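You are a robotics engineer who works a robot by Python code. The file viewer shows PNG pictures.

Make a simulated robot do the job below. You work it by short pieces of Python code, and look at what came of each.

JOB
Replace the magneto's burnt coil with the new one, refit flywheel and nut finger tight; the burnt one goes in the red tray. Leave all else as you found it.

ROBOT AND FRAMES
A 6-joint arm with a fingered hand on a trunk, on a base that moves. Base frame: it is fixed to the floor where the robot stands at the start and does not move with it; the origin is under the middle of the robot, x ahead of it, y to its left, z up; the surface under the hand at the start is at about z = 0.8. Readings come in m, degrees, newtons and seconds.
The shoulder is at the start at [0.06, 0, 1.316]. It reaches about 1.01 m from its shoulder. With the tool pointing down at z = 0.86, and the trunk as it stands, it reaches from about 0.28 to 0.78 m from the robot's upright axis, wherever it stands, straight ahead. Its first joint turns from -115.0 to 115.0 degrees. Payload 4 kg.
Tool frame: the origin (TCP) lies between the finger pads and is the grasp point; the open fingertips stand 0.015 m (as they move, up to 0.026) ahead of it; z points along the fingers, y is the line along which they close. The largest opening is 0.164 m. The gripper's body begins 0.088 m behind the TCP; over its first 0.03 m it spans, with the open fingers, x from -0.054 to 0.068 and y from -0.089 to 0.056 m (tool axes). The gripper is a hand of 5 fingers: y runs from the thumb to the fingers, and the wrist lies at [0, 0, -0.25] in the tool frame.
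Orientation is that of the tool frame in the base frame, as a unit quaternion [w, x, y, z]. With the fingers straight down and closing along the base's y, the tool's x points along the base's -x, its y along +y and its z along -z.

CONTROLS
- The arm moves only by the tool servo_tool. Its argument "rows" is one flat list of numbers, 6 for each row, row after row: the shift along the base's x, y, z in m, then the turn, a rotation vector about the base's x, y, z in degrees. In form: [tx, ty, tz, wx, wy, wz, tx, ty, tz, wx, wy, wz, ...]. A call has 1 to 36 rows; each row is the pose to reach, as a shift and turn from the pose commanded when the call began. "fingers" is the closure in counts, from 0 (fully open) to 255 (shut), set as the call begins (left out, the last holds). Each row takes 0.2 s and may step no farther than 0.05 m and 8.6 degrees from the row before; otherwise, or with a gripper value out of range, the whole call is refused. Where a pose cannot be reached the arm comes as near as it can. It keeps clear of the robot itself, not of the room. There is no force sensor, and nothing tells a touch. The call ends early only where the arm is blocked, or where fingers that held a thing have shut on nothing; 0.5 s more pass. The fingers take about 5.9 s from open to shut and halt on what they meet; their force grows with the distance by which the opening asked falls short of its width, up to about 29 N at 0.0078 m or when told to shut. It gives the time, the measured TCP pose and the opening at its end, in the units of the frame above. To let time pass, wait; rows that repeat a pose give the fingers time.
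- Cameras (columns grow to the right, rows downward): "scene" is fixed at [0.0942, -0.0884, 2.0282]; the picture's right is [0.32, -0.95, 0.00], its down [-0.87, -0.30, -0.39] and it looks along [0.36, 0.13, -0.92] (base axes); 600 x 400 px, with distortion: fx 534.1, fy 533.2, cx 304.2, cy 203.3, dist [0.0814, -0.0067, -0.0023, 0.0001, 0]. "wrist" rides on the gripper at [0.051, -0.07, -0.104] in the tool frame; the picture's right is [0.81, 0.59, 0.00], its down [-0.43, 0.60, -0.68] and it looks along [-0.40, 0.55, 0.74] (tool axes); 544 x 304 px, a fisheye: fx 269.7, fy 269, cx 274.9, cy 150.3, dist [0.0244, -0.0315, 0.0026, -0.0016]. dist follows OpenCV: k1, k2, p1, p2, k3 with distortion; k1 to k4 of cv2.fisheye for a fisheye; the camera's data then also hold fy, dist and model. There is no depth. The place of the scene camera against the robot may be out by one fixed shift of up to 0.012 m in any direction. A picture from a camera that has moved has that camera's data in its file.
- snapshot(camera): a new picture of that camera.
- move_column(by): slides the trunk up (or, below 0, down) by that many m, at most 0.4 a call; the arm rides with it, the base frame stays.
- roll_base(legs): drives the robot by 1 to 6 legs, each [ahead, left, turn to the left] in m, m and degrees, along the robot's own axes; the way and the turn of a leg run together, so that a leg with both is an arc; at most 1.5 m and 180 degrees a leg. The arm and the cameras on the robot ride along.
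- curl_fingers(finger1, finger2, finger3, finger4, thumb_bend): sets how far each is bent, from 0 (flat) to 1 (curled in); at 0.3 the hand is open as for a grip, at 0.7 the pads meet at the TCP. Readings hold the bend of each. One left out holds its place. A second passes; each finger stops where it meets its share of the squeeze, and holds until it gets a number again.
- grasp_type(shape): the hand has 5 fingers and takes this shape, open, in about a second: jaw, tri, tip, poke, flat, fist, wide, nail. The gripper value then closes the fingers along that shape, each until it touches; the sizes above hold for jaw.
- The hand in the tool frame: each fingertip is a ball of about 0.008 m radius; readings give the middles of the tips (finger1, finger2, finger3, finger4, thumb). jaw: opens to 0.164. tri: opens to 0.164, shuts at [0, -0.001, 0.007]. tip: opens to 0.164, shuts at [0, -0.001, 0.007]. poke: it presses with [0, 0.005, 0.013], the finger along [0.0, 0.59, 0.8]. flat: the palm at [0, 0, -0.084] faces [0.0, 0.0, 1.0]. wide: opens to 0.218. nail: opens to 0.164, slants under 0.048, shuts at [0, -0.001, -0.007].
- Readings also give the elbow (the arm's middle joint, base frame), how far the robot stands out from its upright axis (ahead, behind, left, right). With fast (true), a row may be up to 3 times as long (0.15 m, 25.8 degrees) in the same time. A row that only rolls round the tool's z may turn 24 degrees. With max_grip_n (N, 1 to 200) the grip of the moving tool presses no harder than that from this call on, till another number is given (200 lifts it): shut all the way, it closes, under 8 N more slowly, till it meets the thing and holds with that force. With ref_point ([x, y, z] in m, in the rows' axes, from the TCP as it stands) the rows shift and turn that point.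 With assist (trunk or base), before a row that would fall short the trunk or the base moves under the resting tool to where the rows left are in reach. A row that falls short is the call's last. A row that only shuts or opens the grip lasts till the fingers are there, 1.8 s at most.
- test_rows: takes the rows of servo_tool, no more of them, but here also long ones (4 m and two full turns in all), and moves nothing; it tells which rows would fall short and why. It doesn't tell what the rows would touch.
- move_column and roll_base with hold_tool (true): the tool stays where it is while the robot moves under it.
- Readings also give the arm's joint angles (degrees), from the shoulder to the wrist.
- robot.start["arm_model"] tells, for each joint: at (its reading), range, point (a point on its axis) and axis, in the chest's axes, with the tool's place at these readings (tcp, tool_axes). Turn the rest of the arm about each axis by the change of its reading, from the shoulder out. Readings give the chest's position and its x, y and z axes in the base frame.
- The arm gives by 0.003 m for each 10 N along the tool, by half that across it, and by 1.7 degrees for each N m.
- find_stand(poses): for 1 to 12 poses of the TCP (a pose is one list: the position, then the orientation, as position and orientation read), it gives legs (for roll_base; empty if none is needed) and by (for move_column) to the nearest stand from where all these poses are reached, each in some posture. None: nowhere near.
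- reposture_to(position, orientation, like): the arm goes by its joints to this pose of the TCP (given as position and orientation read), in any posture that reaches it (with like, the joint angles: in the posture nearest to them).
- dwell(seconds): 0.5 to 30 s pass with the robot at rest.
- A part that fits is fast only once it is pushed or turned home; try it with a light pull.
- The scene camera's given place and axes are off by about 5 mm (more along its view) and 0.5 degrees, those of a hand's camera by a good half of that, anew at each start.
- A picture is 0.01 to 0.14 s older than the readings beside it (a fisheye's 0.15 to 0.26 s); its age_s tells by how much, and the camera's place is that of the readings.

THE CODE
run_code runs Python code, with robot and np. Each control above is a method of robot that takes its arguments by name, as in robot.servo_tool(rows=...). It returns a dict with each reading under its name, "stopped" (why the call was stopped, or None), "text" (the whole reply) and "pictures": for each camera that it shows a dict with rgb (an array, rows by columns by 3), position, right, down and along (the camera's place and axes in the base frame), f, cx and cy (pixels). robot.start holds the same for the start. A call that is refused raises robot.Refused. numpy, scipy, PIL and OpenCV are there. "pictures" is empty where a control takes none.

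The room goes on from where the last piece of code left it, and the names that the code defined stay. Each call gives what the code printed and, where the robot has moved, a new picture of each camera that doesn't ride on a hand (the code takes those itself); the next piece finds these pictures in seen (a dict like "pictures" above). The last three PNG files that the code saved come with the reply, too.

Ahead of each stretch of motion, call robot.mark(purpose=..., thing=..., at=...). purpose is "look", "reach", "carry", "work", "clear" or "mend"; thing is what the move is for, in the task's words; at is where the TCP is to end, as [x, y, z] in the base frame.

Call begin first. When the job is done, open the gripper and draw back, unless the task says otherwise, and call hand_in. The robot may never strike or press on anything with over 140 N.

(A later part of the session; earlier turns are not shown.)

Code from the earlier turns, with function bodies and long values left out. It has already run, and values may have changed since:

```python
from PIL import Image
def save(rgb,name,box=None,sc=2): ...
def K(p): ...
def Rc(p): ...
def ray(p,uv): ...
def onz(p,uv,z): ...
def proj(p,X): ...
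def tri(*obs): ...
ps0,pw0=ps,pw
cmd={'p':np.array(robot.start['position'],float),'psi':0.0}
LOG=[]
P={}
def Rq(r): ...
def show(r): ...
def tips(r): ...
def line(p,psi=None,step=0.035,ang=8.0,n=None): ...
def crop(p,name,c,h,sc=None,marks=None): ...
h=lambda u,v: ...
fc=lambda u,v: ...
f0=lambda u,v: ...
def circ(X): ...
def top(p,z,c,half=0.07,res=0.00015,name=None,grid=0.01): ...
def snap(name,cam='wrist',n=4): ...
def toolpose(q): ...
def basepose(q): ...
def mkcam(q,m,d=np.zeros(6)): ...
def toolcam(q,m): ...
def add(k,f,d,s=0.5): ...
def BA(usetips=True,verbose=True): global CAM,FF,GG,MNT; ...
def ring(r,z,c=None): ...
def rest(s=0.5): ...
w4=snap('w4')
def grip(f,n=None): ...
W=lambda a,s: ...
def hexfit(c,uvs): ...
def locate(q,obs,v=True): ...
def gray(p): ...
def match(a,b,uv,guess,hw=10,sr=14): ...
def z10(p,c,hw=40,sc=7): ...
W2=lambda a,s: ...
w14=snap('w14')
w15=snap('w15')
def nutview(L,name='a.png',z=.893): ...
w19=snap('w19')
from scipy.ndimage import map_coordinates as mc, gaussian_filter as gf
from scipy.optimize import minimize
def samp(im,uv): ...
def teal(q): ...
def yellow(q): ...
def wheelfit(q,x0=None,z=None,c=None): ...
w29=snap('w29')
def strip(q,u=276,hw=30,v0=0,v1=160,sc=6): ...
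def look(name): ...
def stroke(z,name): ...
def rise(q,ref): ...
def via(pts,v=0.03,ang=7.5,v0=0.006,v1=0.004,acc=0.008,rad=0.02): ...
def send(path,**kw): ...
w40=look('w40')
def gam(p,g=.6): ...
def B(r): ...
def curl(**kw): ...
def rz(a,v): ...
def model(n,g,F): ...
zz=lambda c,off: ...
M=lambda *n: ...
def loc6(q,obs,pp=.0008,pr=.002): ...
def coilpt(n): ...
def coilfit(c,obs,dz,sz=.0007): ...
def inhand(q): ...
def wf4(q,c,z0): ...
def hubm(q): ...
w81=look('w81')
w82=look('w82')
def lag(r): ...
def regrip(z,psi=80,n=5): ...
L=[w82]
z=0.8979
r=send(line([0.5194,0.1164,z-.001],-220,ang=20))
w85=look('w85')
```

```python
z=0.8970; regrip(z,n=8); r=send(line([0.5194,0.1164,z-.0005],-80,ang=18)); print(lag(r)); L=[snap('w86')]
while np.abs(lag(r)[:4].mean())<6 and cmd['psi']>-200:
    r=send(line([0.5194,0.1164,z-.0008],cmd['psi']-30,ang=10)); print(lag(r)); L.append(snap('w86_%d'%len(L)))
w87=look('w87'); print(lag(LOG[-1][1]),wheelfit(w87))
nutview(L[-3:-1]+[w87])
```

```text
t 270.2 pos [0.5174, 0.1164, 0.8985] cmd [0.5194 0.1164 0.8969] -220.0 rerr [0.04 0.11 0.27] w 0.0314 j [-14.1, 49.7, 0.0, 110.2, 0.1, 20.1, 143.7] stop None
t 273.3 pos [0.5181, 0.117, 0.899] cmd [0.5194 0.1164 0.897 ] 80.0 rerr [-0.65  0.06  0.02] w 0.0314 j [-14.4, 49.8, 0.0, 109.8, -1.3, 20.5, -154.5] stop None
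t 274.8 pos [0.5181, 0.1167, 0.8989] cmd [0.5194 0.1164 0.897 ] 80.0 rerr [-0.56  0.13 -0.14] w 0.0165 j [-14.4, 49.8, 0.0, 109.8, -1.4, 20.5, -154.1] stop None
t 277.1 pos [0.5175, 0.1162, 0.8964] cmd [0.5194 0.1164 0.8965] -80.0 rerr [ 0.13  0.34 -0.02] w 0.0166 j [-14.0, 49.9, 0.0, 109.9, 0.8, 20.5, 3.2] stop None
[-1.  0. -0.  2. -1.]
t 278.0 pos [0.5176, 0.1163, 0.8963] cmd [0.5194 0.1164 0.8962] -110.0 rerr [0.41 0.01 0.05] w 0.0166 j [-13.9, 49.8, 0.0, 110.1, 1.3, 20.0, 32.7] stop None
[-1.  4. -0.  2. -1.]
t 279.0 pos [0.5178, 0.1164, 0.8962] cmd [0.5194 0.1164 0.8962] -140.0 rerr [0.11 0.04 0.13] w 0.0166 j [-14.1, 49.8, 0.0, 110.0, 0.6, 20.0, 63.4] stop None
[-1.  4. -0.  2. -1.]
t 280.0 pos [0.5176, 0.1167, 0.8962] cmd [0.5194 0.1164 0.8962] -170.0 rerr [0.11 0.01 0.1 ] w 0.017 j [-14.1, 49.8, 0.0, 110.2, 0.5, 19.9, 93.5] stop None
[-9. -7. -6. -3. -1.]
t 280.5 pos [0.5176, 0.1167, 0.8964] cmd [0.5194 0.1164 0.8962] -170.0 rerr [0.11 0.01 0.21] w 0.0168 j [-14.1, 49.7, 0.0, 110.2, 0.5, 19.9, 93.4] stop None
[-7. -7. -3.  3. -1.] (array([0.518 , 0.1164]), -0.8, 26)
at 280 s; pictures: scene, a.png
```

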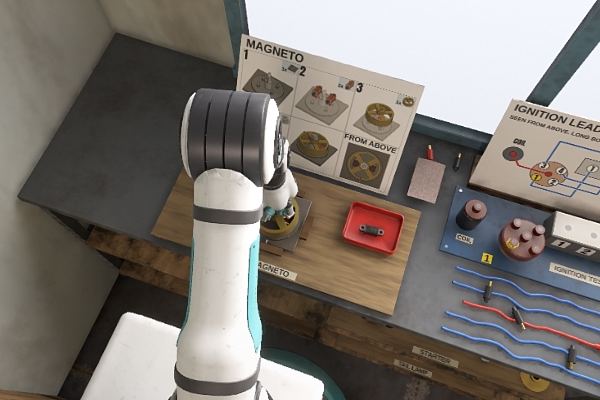

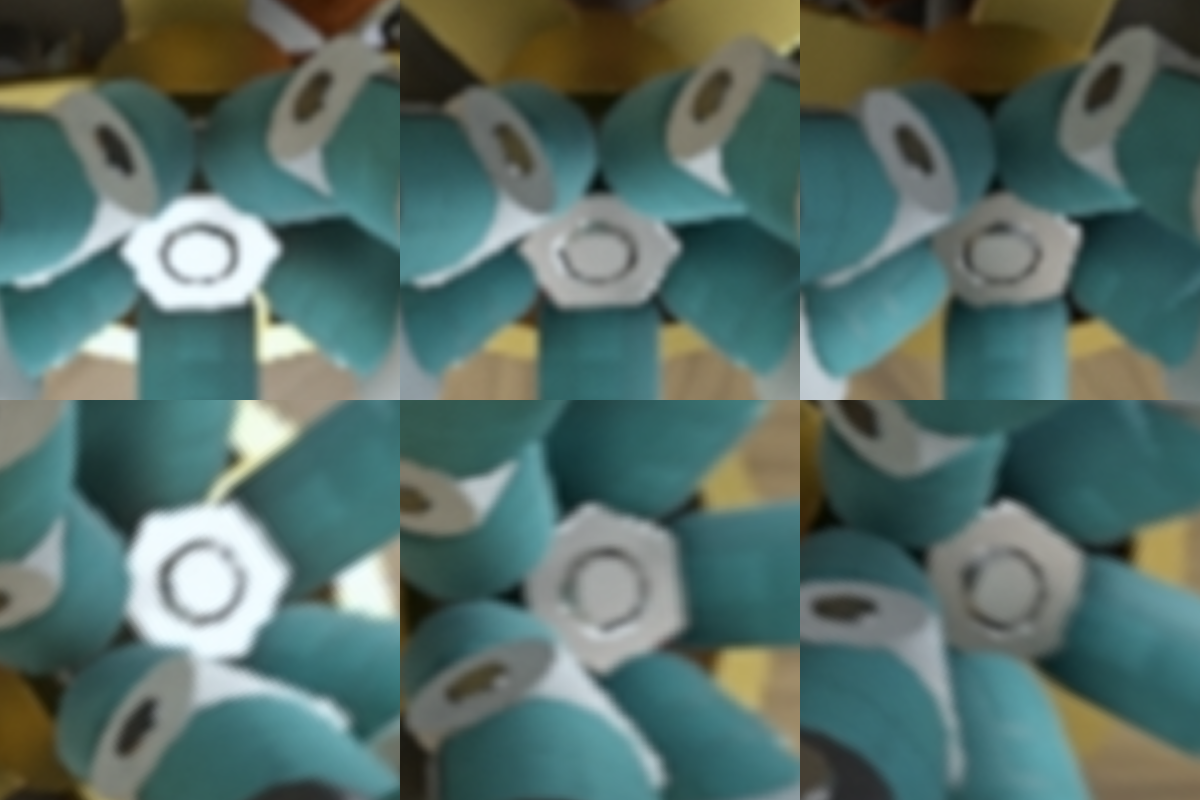

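```python
def hexang(q):
    c=mkcam(q,MNT); g=gf(q['rgb'].astype(float),(.7,.7,0)); T=teal(q); best=(-1,)
    a=q['rgb'].astype(float); grey=gf(np.exp(-((a.max(2)-a.min(2))/(.22*a.max(2)+4))**2)*np.clip(a.mean(2)/120,0,1),.6)
    s=np.linspace(-.0042,.0042,7); xy0=wheelfit(q)[0]
    def sc(x):
        P_=[];N=[]
        for k in range(6):
            b=np.radians(x[2]+30+60*k); n=np.array([np.cos(b),np.sin(b)]); t=np.array([-n[1],n[0]]); P_+=[xy0+x[:2]*1e-3+n*.0095+t*u for u in s]; N+=[n]*len(s)
        P_=np.array(P_);N=np.array(N);Z=np.full(len(P_),GG['ht'])
        return -np.sum(samp(grey,proj(c,np.c_[P_-N*.0007,Z]))-samp(grey,proj(c,np.c_[P_+N*.0007,Z])))
    R=[minimize(sc,[0,0,t],method='Nelder-Mead',options=dict(initial_simplex=np.array([0,0,t])+np.r_[np.zeros((1,3)),np.diag([.7,.7,5])])) for t in range(-30,30,12)]
    b=min(R,key=lambda s:s.fun); return round((b.x[2]+30)%60-30,1),b.x[:2].round(1),round(-b.fun,1)
print(hexang(w87))
r=send(line([0.5194,0.1164,0.8957],-170,n=2)+[np.array([0.5194,0.1164,0.8957,a]) for a in np.linspace(-175,-200,6)],max_grip_n=200); print(lag(r)); w88=look('w88'); print(lag(LOG[-1][1]),wheelfit(w88),hexang(w88))
nutview([w87,w88])
```

```text
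(np.float64(-0.2), array([ 0.4, -1.1]), np.float64(17.8))
t 282.4 pos [0.5142, 0.1172, 0.8965] cmd [0.5194 0.1164 0.8957] -200.0 rerr [-0.66 -0.46  1.11] w 0.0158 j [-14.6, 49.7, 0.0, 110.5, -1.8, 19.4, 125.3] stop None
[-18.  -1. -13.  -7.  -1.]
t 282.9 pos [0.5141, 0.1172, 0.8965] cmd [0.5194 0.1164 0.8957] -200.0 rerr [-0.66 -0.46  1.24] w 0.0162 j [-14.6, 49.7, 0.0, 110.5, -1.6, 19.4, 125.0] stop None
[-19.  -1. -13.  -7.  -1.] (array([0.5173, 0.1161]), -0.7, 35) (np.float64(19.9), array([2.7, 2.3]), np.float64(6.9))
at 283 s; pictures: scene, a.png
```

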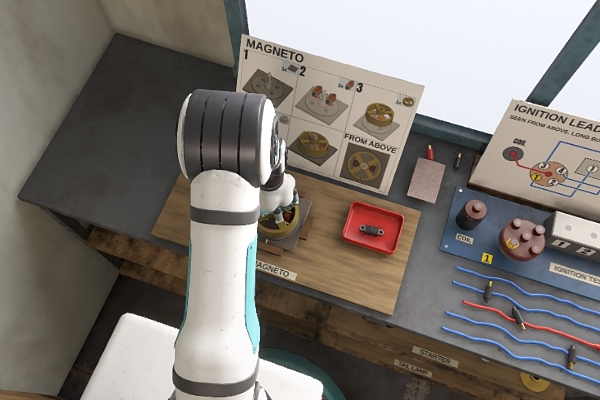

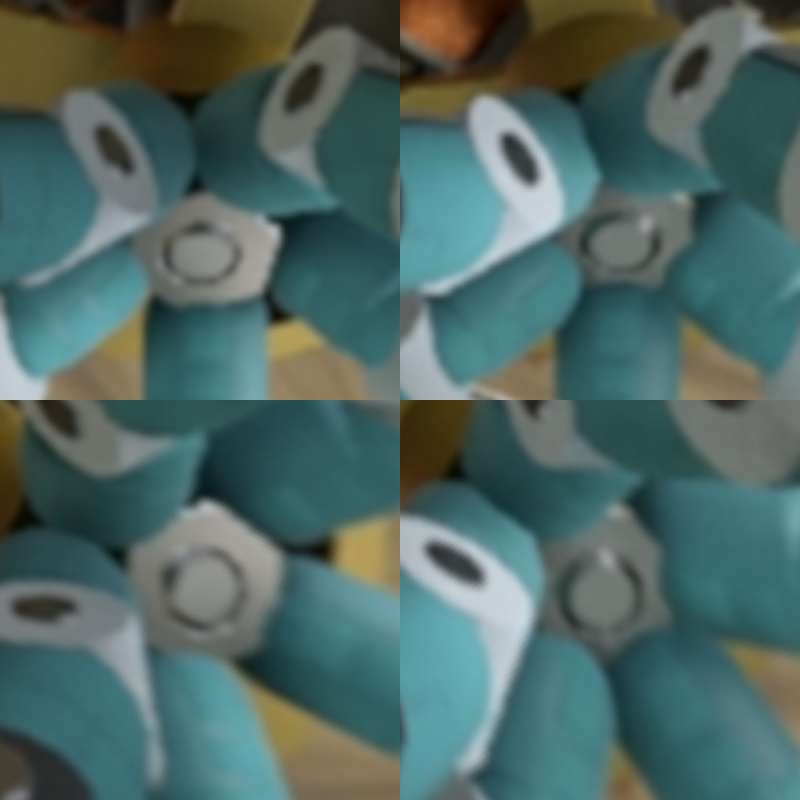

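```python
r=grip(205); w89=look('w89'); print(wheelfit(w89),hexang(w89),hexang(w14),hexang(w19))
Image.fromarray(np.hstack([z10(w4,(276.5,116),40,6),z10(w14,(275,118.3),40,6),z10(w89,(276,117),40,6)])).save('b.png'); nutview([w87,w88,w89])
```

```text
t 284.4 pos [0.5186, 0.1157, 0.8971] cmd [0.5194 0.1164 0.8957] -200.0 rerr [-0.17 -0.32  0.08] w 0.0317 j [-14.2, 49.7, 0.0, 110.2, -0.4, 19.7, 124.6] stop None
[[0.023, -0.008, 0.007], [0.0137, 0.0189, 0.0067], [-0.0139, 0.0204, 0.0055], [-0.0229, -0.0078, 0.006], [0.001, -0.0245, 0.0067]] [0.62, 0.62, 0.62, 0.62, 0.62]
t 284.9 pos [0.5185, 0.1158, 0.8971] cmd [0.5194 0.1164 0.8957] -200.0 rerr [-0.17 -0.32  0.08] w 0.0316 j [-14.2, 49.7, 0.0, 110.2, -0.4, 19.7, 124.6] stop None
(array([0.5181, 0.1163]), -0.2, 25) (np.float64(-16.6), array([ 0. , -0.2]), np.float64(18.5)) (np.float64(24.7), array([-0.5, -0.1]), np.float64(18.9)) (np.float64(-16.6), array([-0.2, -0.6]), np.float64(19.3))
at 285 s; pictures: scene, b.png, a.png
```

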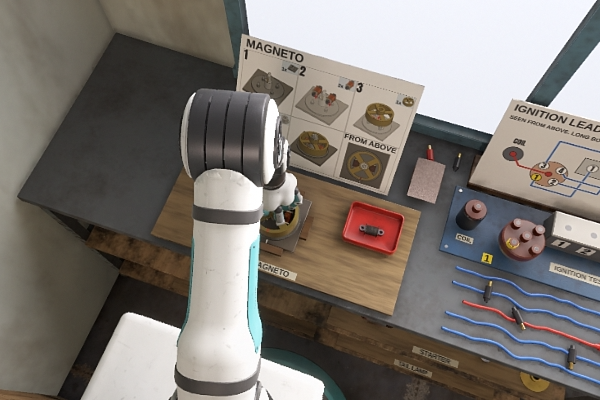

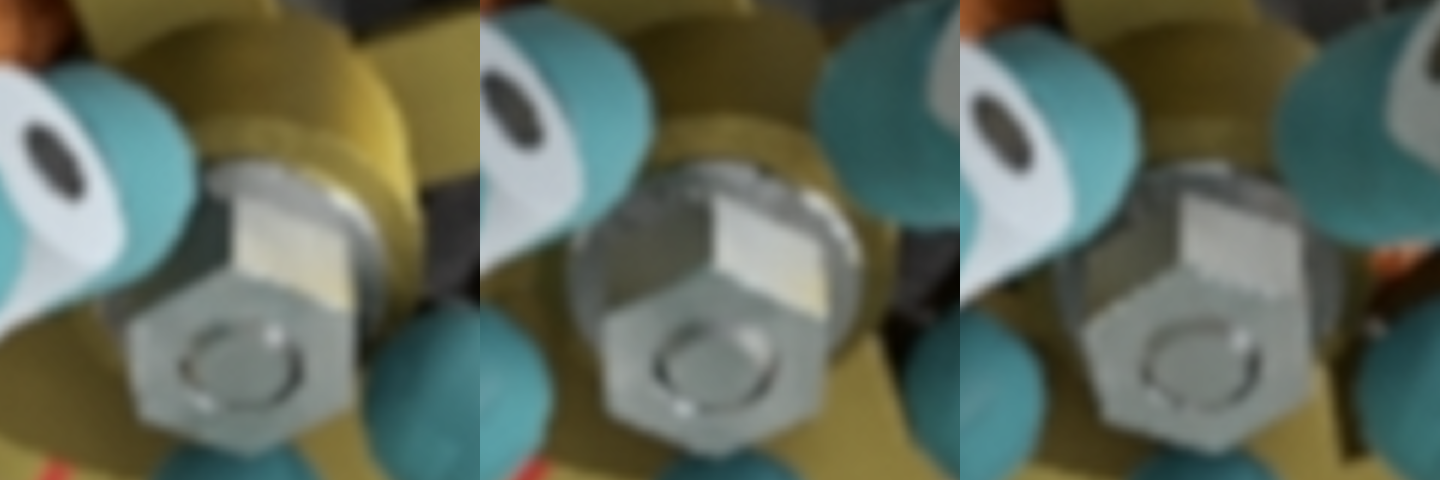

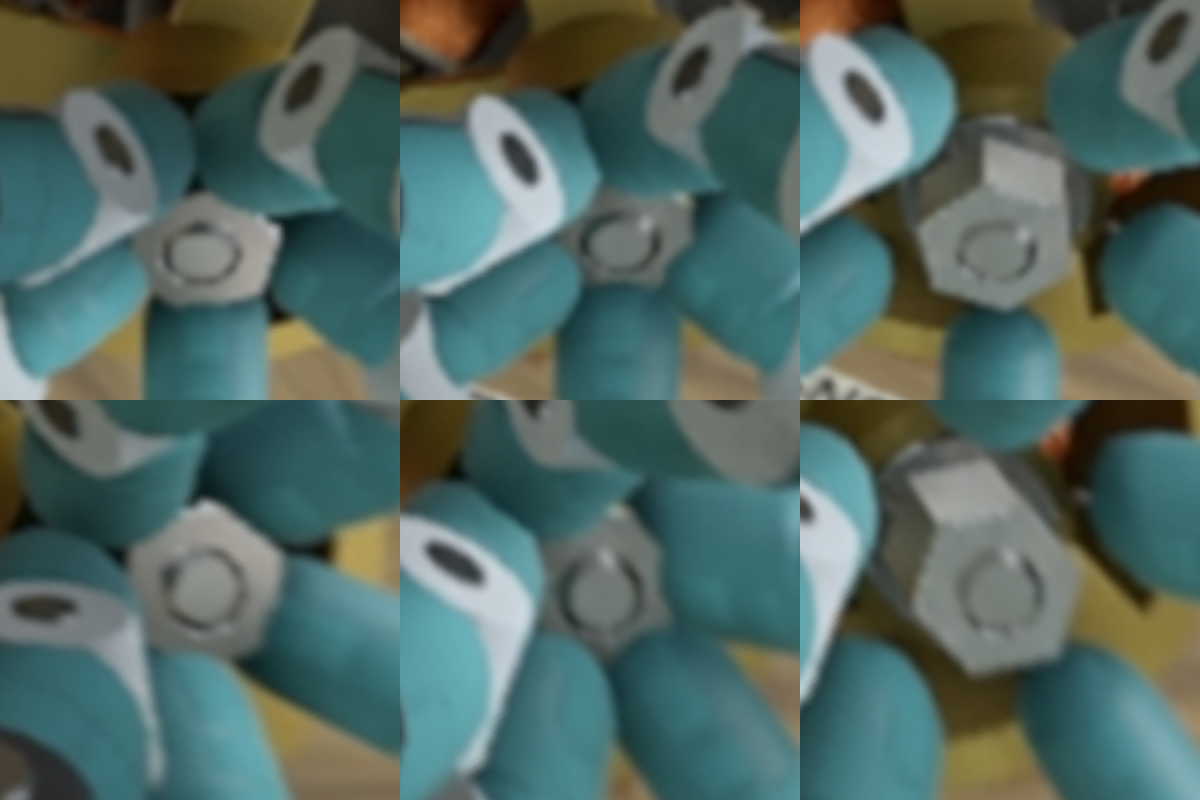

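```python
robot.mark(purpose='work',thing='flywheel nut',at=[0.5177,0.1165,0.896])
r=send(line([0.5194,0.1166,0.8948],-153,ang=16))
r=grip(255,200)
r=send(line(cmd['p'],-183,ang=5)); print(lag(r)); w90=snap('w90')
r=grip(205); w91=look('w91'); print(wheelfit(w91),hexang(w91))
nutview([w89,w90,w91])
```

```text
t 286.1 pos [0.5181, 0.1166, 0.8952] cmd [0.5194 0.1166 0.8948] -153.0 rerr [ 0.25 -0.06  0.41] w 0.0316 j [-14.0, 50.1, 0.0, 110.0, 0.8, 19.8, 76.1] stop None
t 287.4 pos [0.519, 0.117, 0.8972] cmd [0.5194 0.1166 0.8948] -153.0 rerr [-0.28 -0.3   0.07] w 0.0164 j [-14.3, 49.8, 0.0, 110.1, -0.6, 19.7, 77.8] stop None
[[0.0169, -0.0062, 0.0082], [0.0104, 0.0145, 0.0083], [-0.011, 0.0144, 0.0081], [-0.0178, -0.0061, 0.0071], [-0.0001, -0.014, 0.0064]] [0.65, 0.65, 0.65, 0.64, 0.66]
t 289.1 pos [0.5187, 0.1179, 0.8957] cmd [0.5194 0.1166 0.8948] -183.0 rerr [-0.36 -0.56  0.71] w 0.0163 j [-14.4, 49.8, 0.0, 110.4, -1.6, 19.2, 108.3] stop None
[-24. -25. -27. -23.  -2.]
t 290.2 pos [0.5177, 0.116, 0.8959] cmd [0.5194 0.1166 0.8948] -183.0 rerr [-0.01 -0.34  0.14] w 0.0336 j [-14.2, 49.8, 0.0, 110.3, -0.1, 19.4, 107.1] stop None
[[0.0233, -0.0072, 0.0061], [0.0139, 0.0206, 0.0058], [-0.0144, 0.0207, 0.0053], [-0.0225, -0.0081, 0.0068], [0.0003, -0.0238, 0.007]] [0.62, 0.62, 0.62, 0.62, 0.62]
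t 290.7 pos [0.5177, 0.1161, 0.8959] cmd [0.5194 0.1166 0.8948] -183.0 rerr [-0.01 -0.34  0.14] w 0.0325 j [-14.2, 49.8, 0.0, 110.3, -0.1, 19.4, 107.1] stop None
(array([0.5168, 0.1158]), -5.1, 32) (np.float64(-18.7), array([0.5, 0. ]), np.float64(18.6))
at 291 s; pictures: scene, a.png
```

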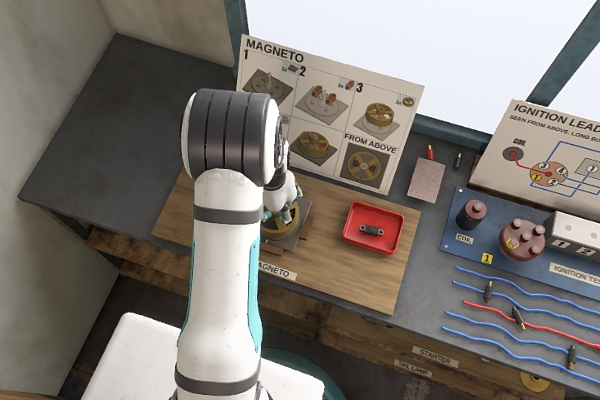

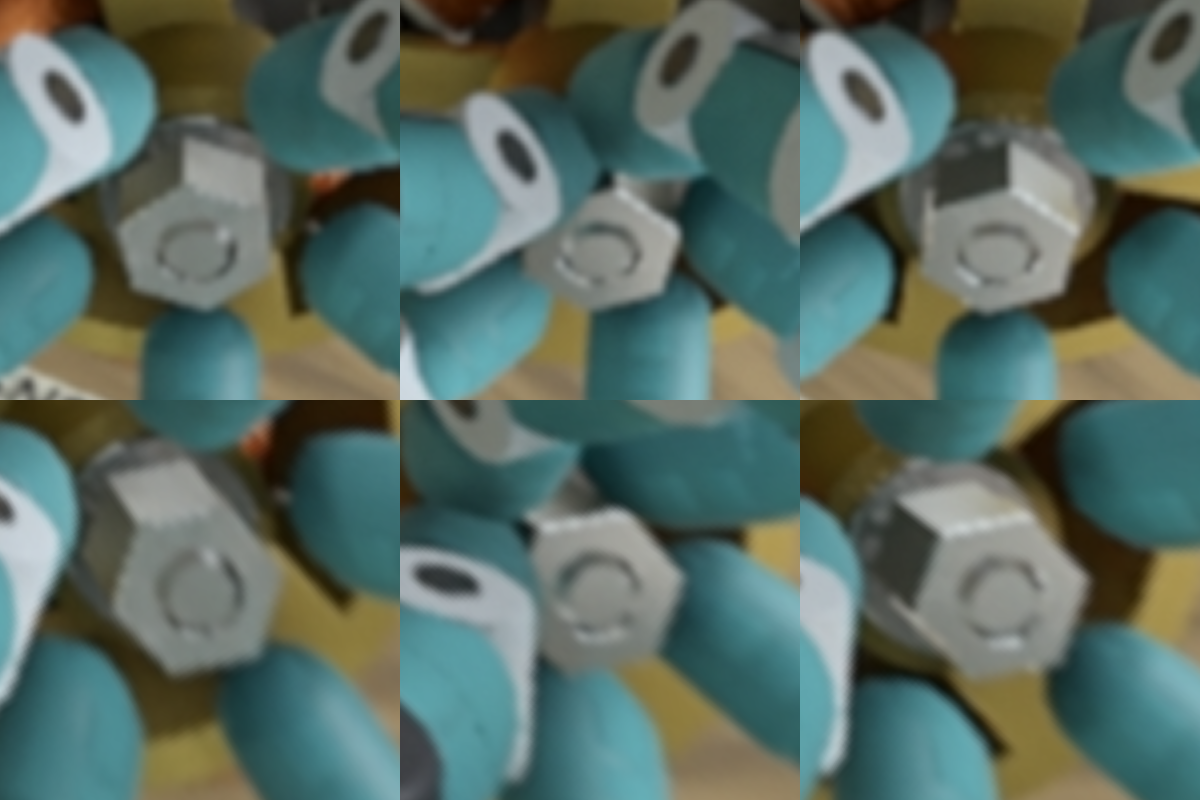

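```python
c91=mkcam(w91,MNT)
top(c91,.819,(GG['cx3'],GG['cy3']),.11,.00022,name='b.png'); save(w91['rgb'],'a.png')
```

```text
at 291 s; pictures: b.png, a.png
```

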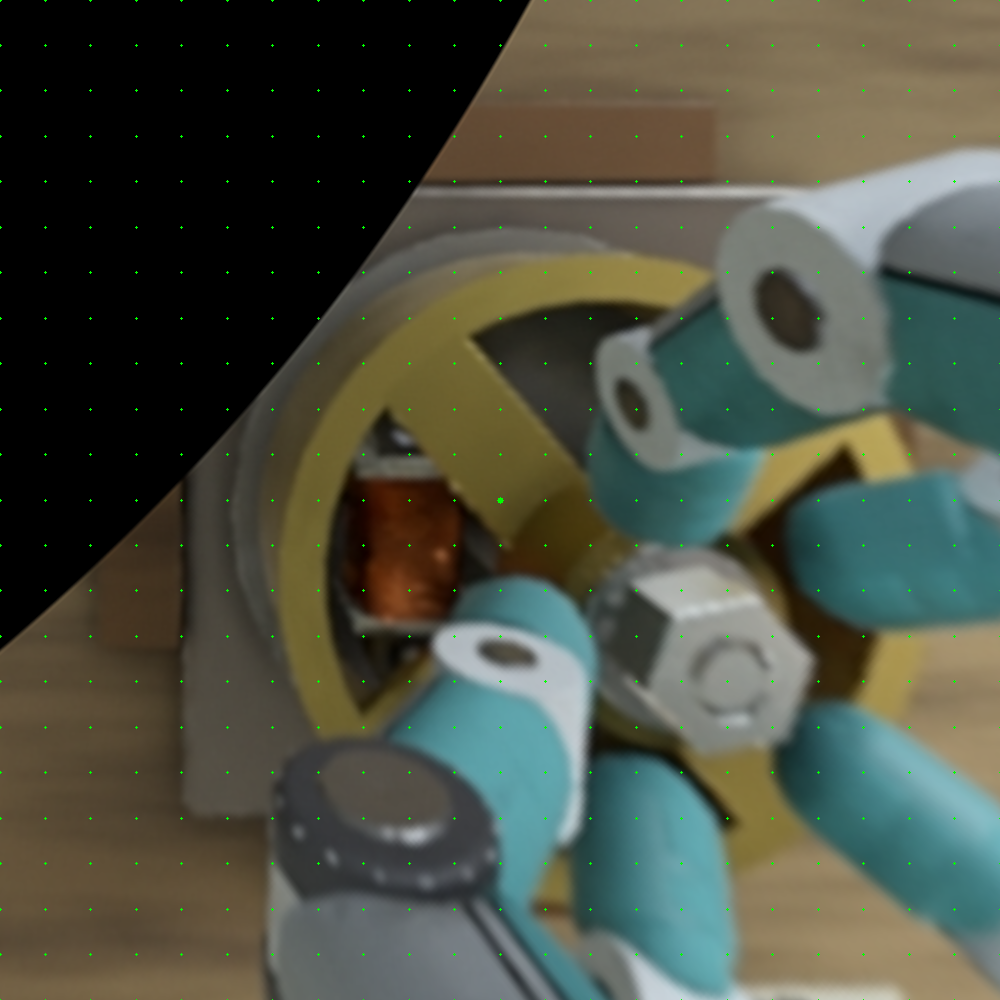

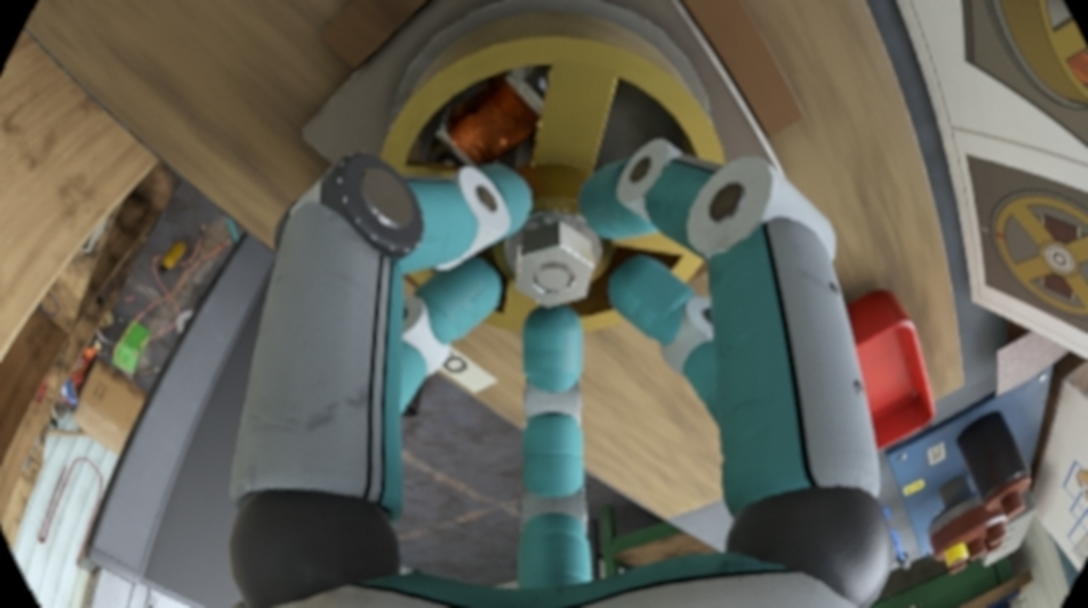

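```python
robot.mark(purpose='mend',thing='flywheel',at=[0.5177,0.1163,0.880])
r=send([np.array([0.5192,0.1166,z,-183]) for z in (0.8946,0.894,0.893,0.891,0.887,0.883,0.8805,0.8795)],fingers=183)
r=grip(255,8)
r=send(line(cmd['p'],-178,n=3)); w92=look('w92'); print(lag(r),wheelfit(w92),hexang(w92)); save(w92['rgb'],'a.png')
```

```text
t 293.1 pos [0.5174, 0.115, 0.8794] cmd [0.5192 0.1166 0.8795] -183.0 rerr [-0.01 -0.34  0.14] w 0.046 j [-14.2, 52.2, 0.0, 109.2, -0.1, 18.3, 107.1] stop None
t 294.7 pos [0.5174, 0.1153, 0.8792] cmd [0.5192 0.1166 0.8795] -183.0 rerr [-0.01 -0.34  0.14] w 0.0297 j [-14.2, 52.2, 0.0, 109.1, 0.0, 18.2, 107.0] stop None
[[0.0209, -0.0066, 0.0059], [0.0137, 0.0177, 0.0061], [-0.013, 0.0191, 0.0061], [-0.0214, -0.0072, 0.0061], [-0.0001, -0.0225, 0.0076]] [0.63, 0.63, 0.63, 0.63, 0.63]
t 295.6 pos [0.5173, 0.1153, 0.8791] cmd [0.5192 0.1166 0.8795] -178.0 rerr [ 0.   -0.11  0.06] w 0.0297 j [-14.1, 52.3, 0.0, 109.0, 0.1, 18.5, 102.1] stop None
t 296.1 pos [0.5173, 0.1153, 0.879] cmd [0.5192 0.1166 0.8795] -178.0 rerr [ 0.   -0.11 -0.05] w 0.0292 j [-14.1, 52.2, 0.0, 109.1, 0.1, 18.4, 102.1] stop None
[ 1. -2. -0.  1. -0.] (array([0.5178, 0.1148]), 0.2, 22) (np.float64(-19.0), array([0.4, 0.5]), np.float64(20.1))
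at 296 s; pictures: scene, a.png
```

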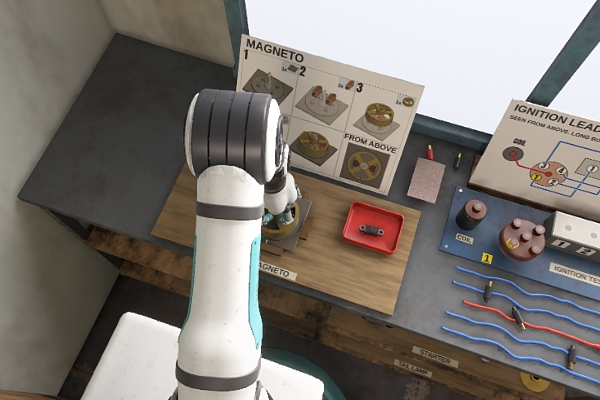

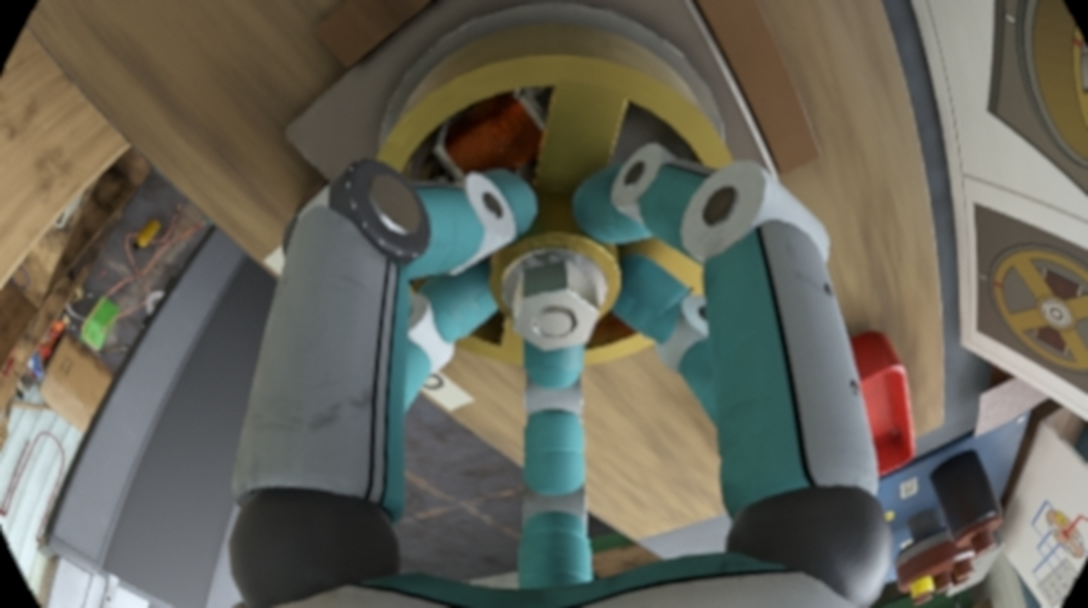

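```python
robot.mark(purpose='clear',thing='magneto',at=[0.43,0.27,1.05])
r=grip(175)
r=send(via([[0.5192,0.1166,0.96,-178],[0.43,0.27,1.05,-178]],v=0.03,v0=0.005,v1=0.005,acc=0.004,rad=0.035),fingers=0)
r=robot.dwell(seconds=1.0); LOG.append((dict(cmd),r)); show(r)
s9=snap('s9','scene',8)
def zz2(p): return np.array(Image.fromarray(np.clip(p['rgb'],0,255).astype(np.uint8)).crop((235,178,315,258)).resize((560,560),Image.BICUBIC))
Image.fromarray(np.hstack([zz2(ps0),zz2(s9)])).save('a.png')
crop(s9,'b.png',(290,215),(150,110),4)
```

```text
t 297.5 pos [0.517, 0.115, 0.8795] cmd [0.5192 0.1166 0.8795] -178.0 rerr [-0.11 -0.12  0.06] w 0.0514 j [-14.2, 52.2, 0.0, 109.0, -0.1, 18.6, 102.3] stop None
[[0.0328, -0.0099, 0.0062], [0.02, 0.0274, 0.0064], [-0.0207, 0.027, 0.006], [-0.0322, -0.0099, 0.0067], [-0.0004, -0.034, 0.0065]] [0.57, 0.58, 0.58, 0.57, 0.58]
t 301.2 pos [0.4284, 0.2709, 1.0506] cmd [0.43 0.27 1.05] -178.0 rerr [-0.11 -0.12  0.06] w 0.1643 j [-36.2, 26.8, 0.0, 118.9, -0.2, 34.1, 124.3] stop None
t 302.2 pos [0.4281, 0.2705, 1.0498] cmd [0.43 0.27 1.05] -178.0 rerr [-0.11 -0.12  0.06] w 0.1643 j [-36.2, 26.8, 0.0, 119.0, -0.1, 34.1, 124.3] stop None
b.png origin 140 105 scale 4
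at 302 s; pictures: scene, a.png, b.png
```

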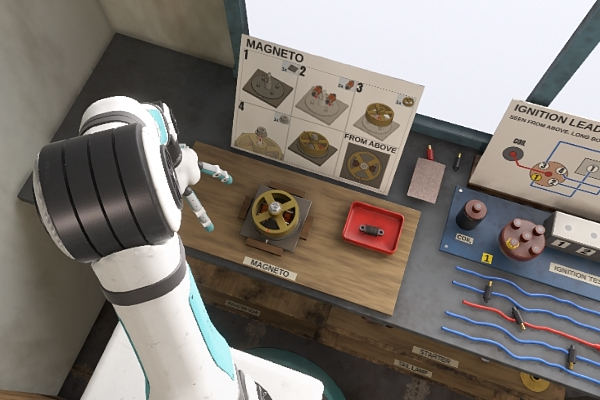

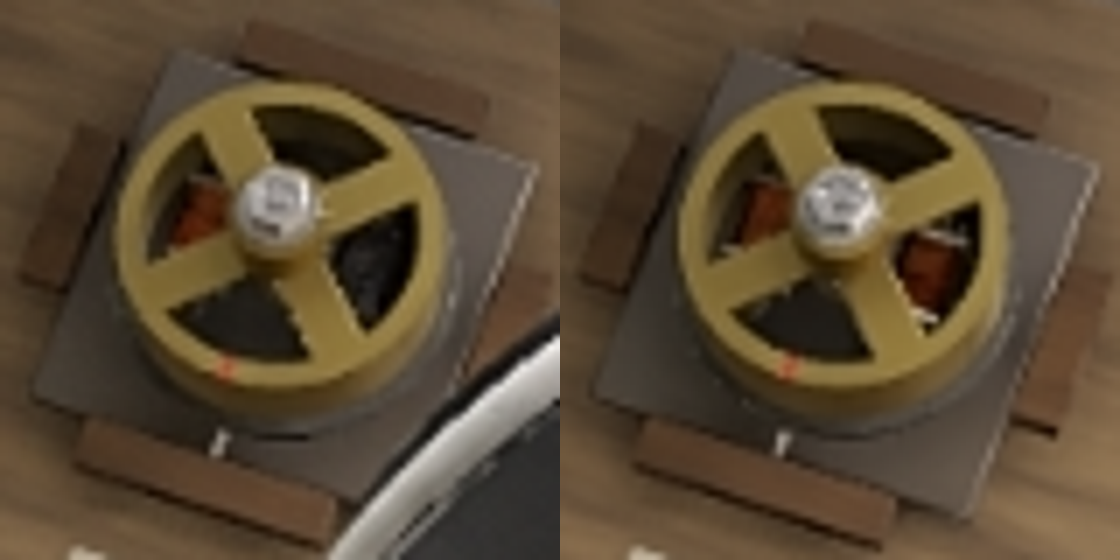

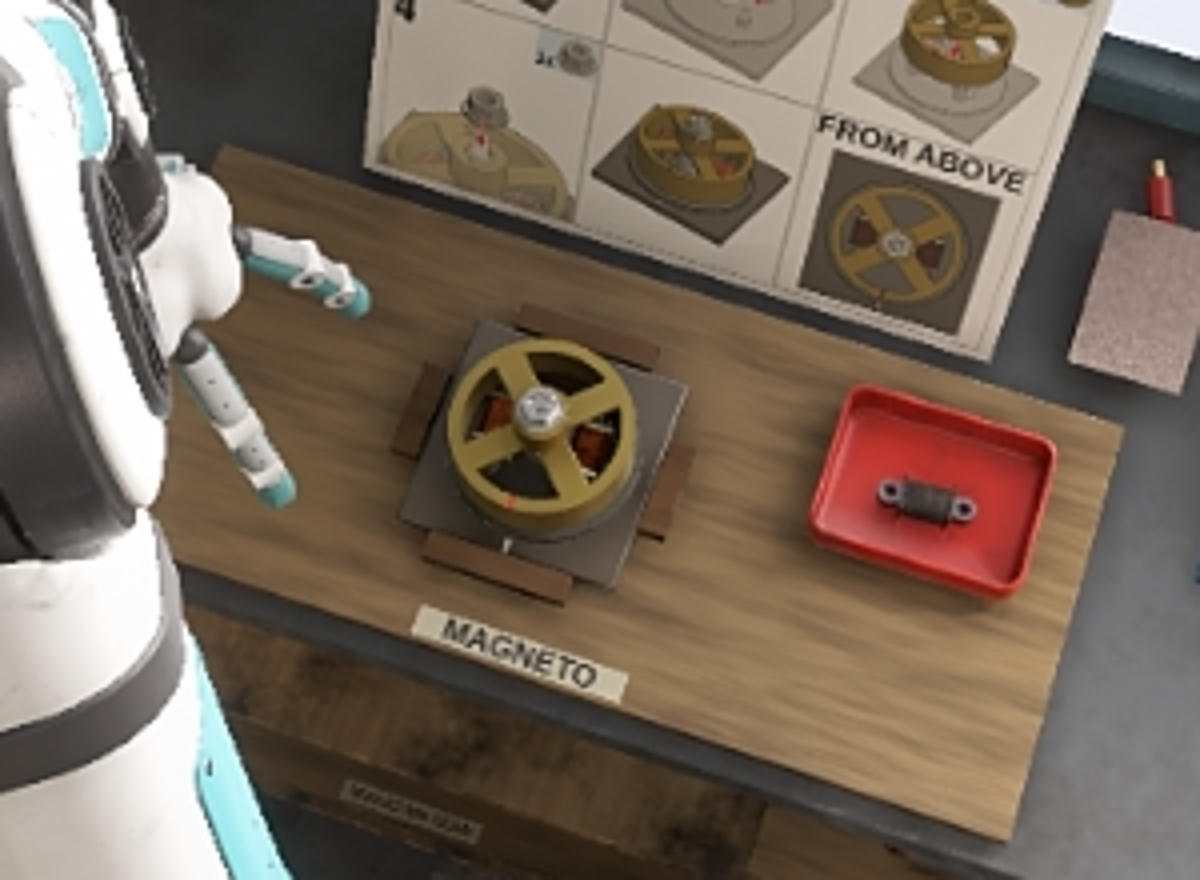

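Request:
hand_in()

```text
Handed in.
```

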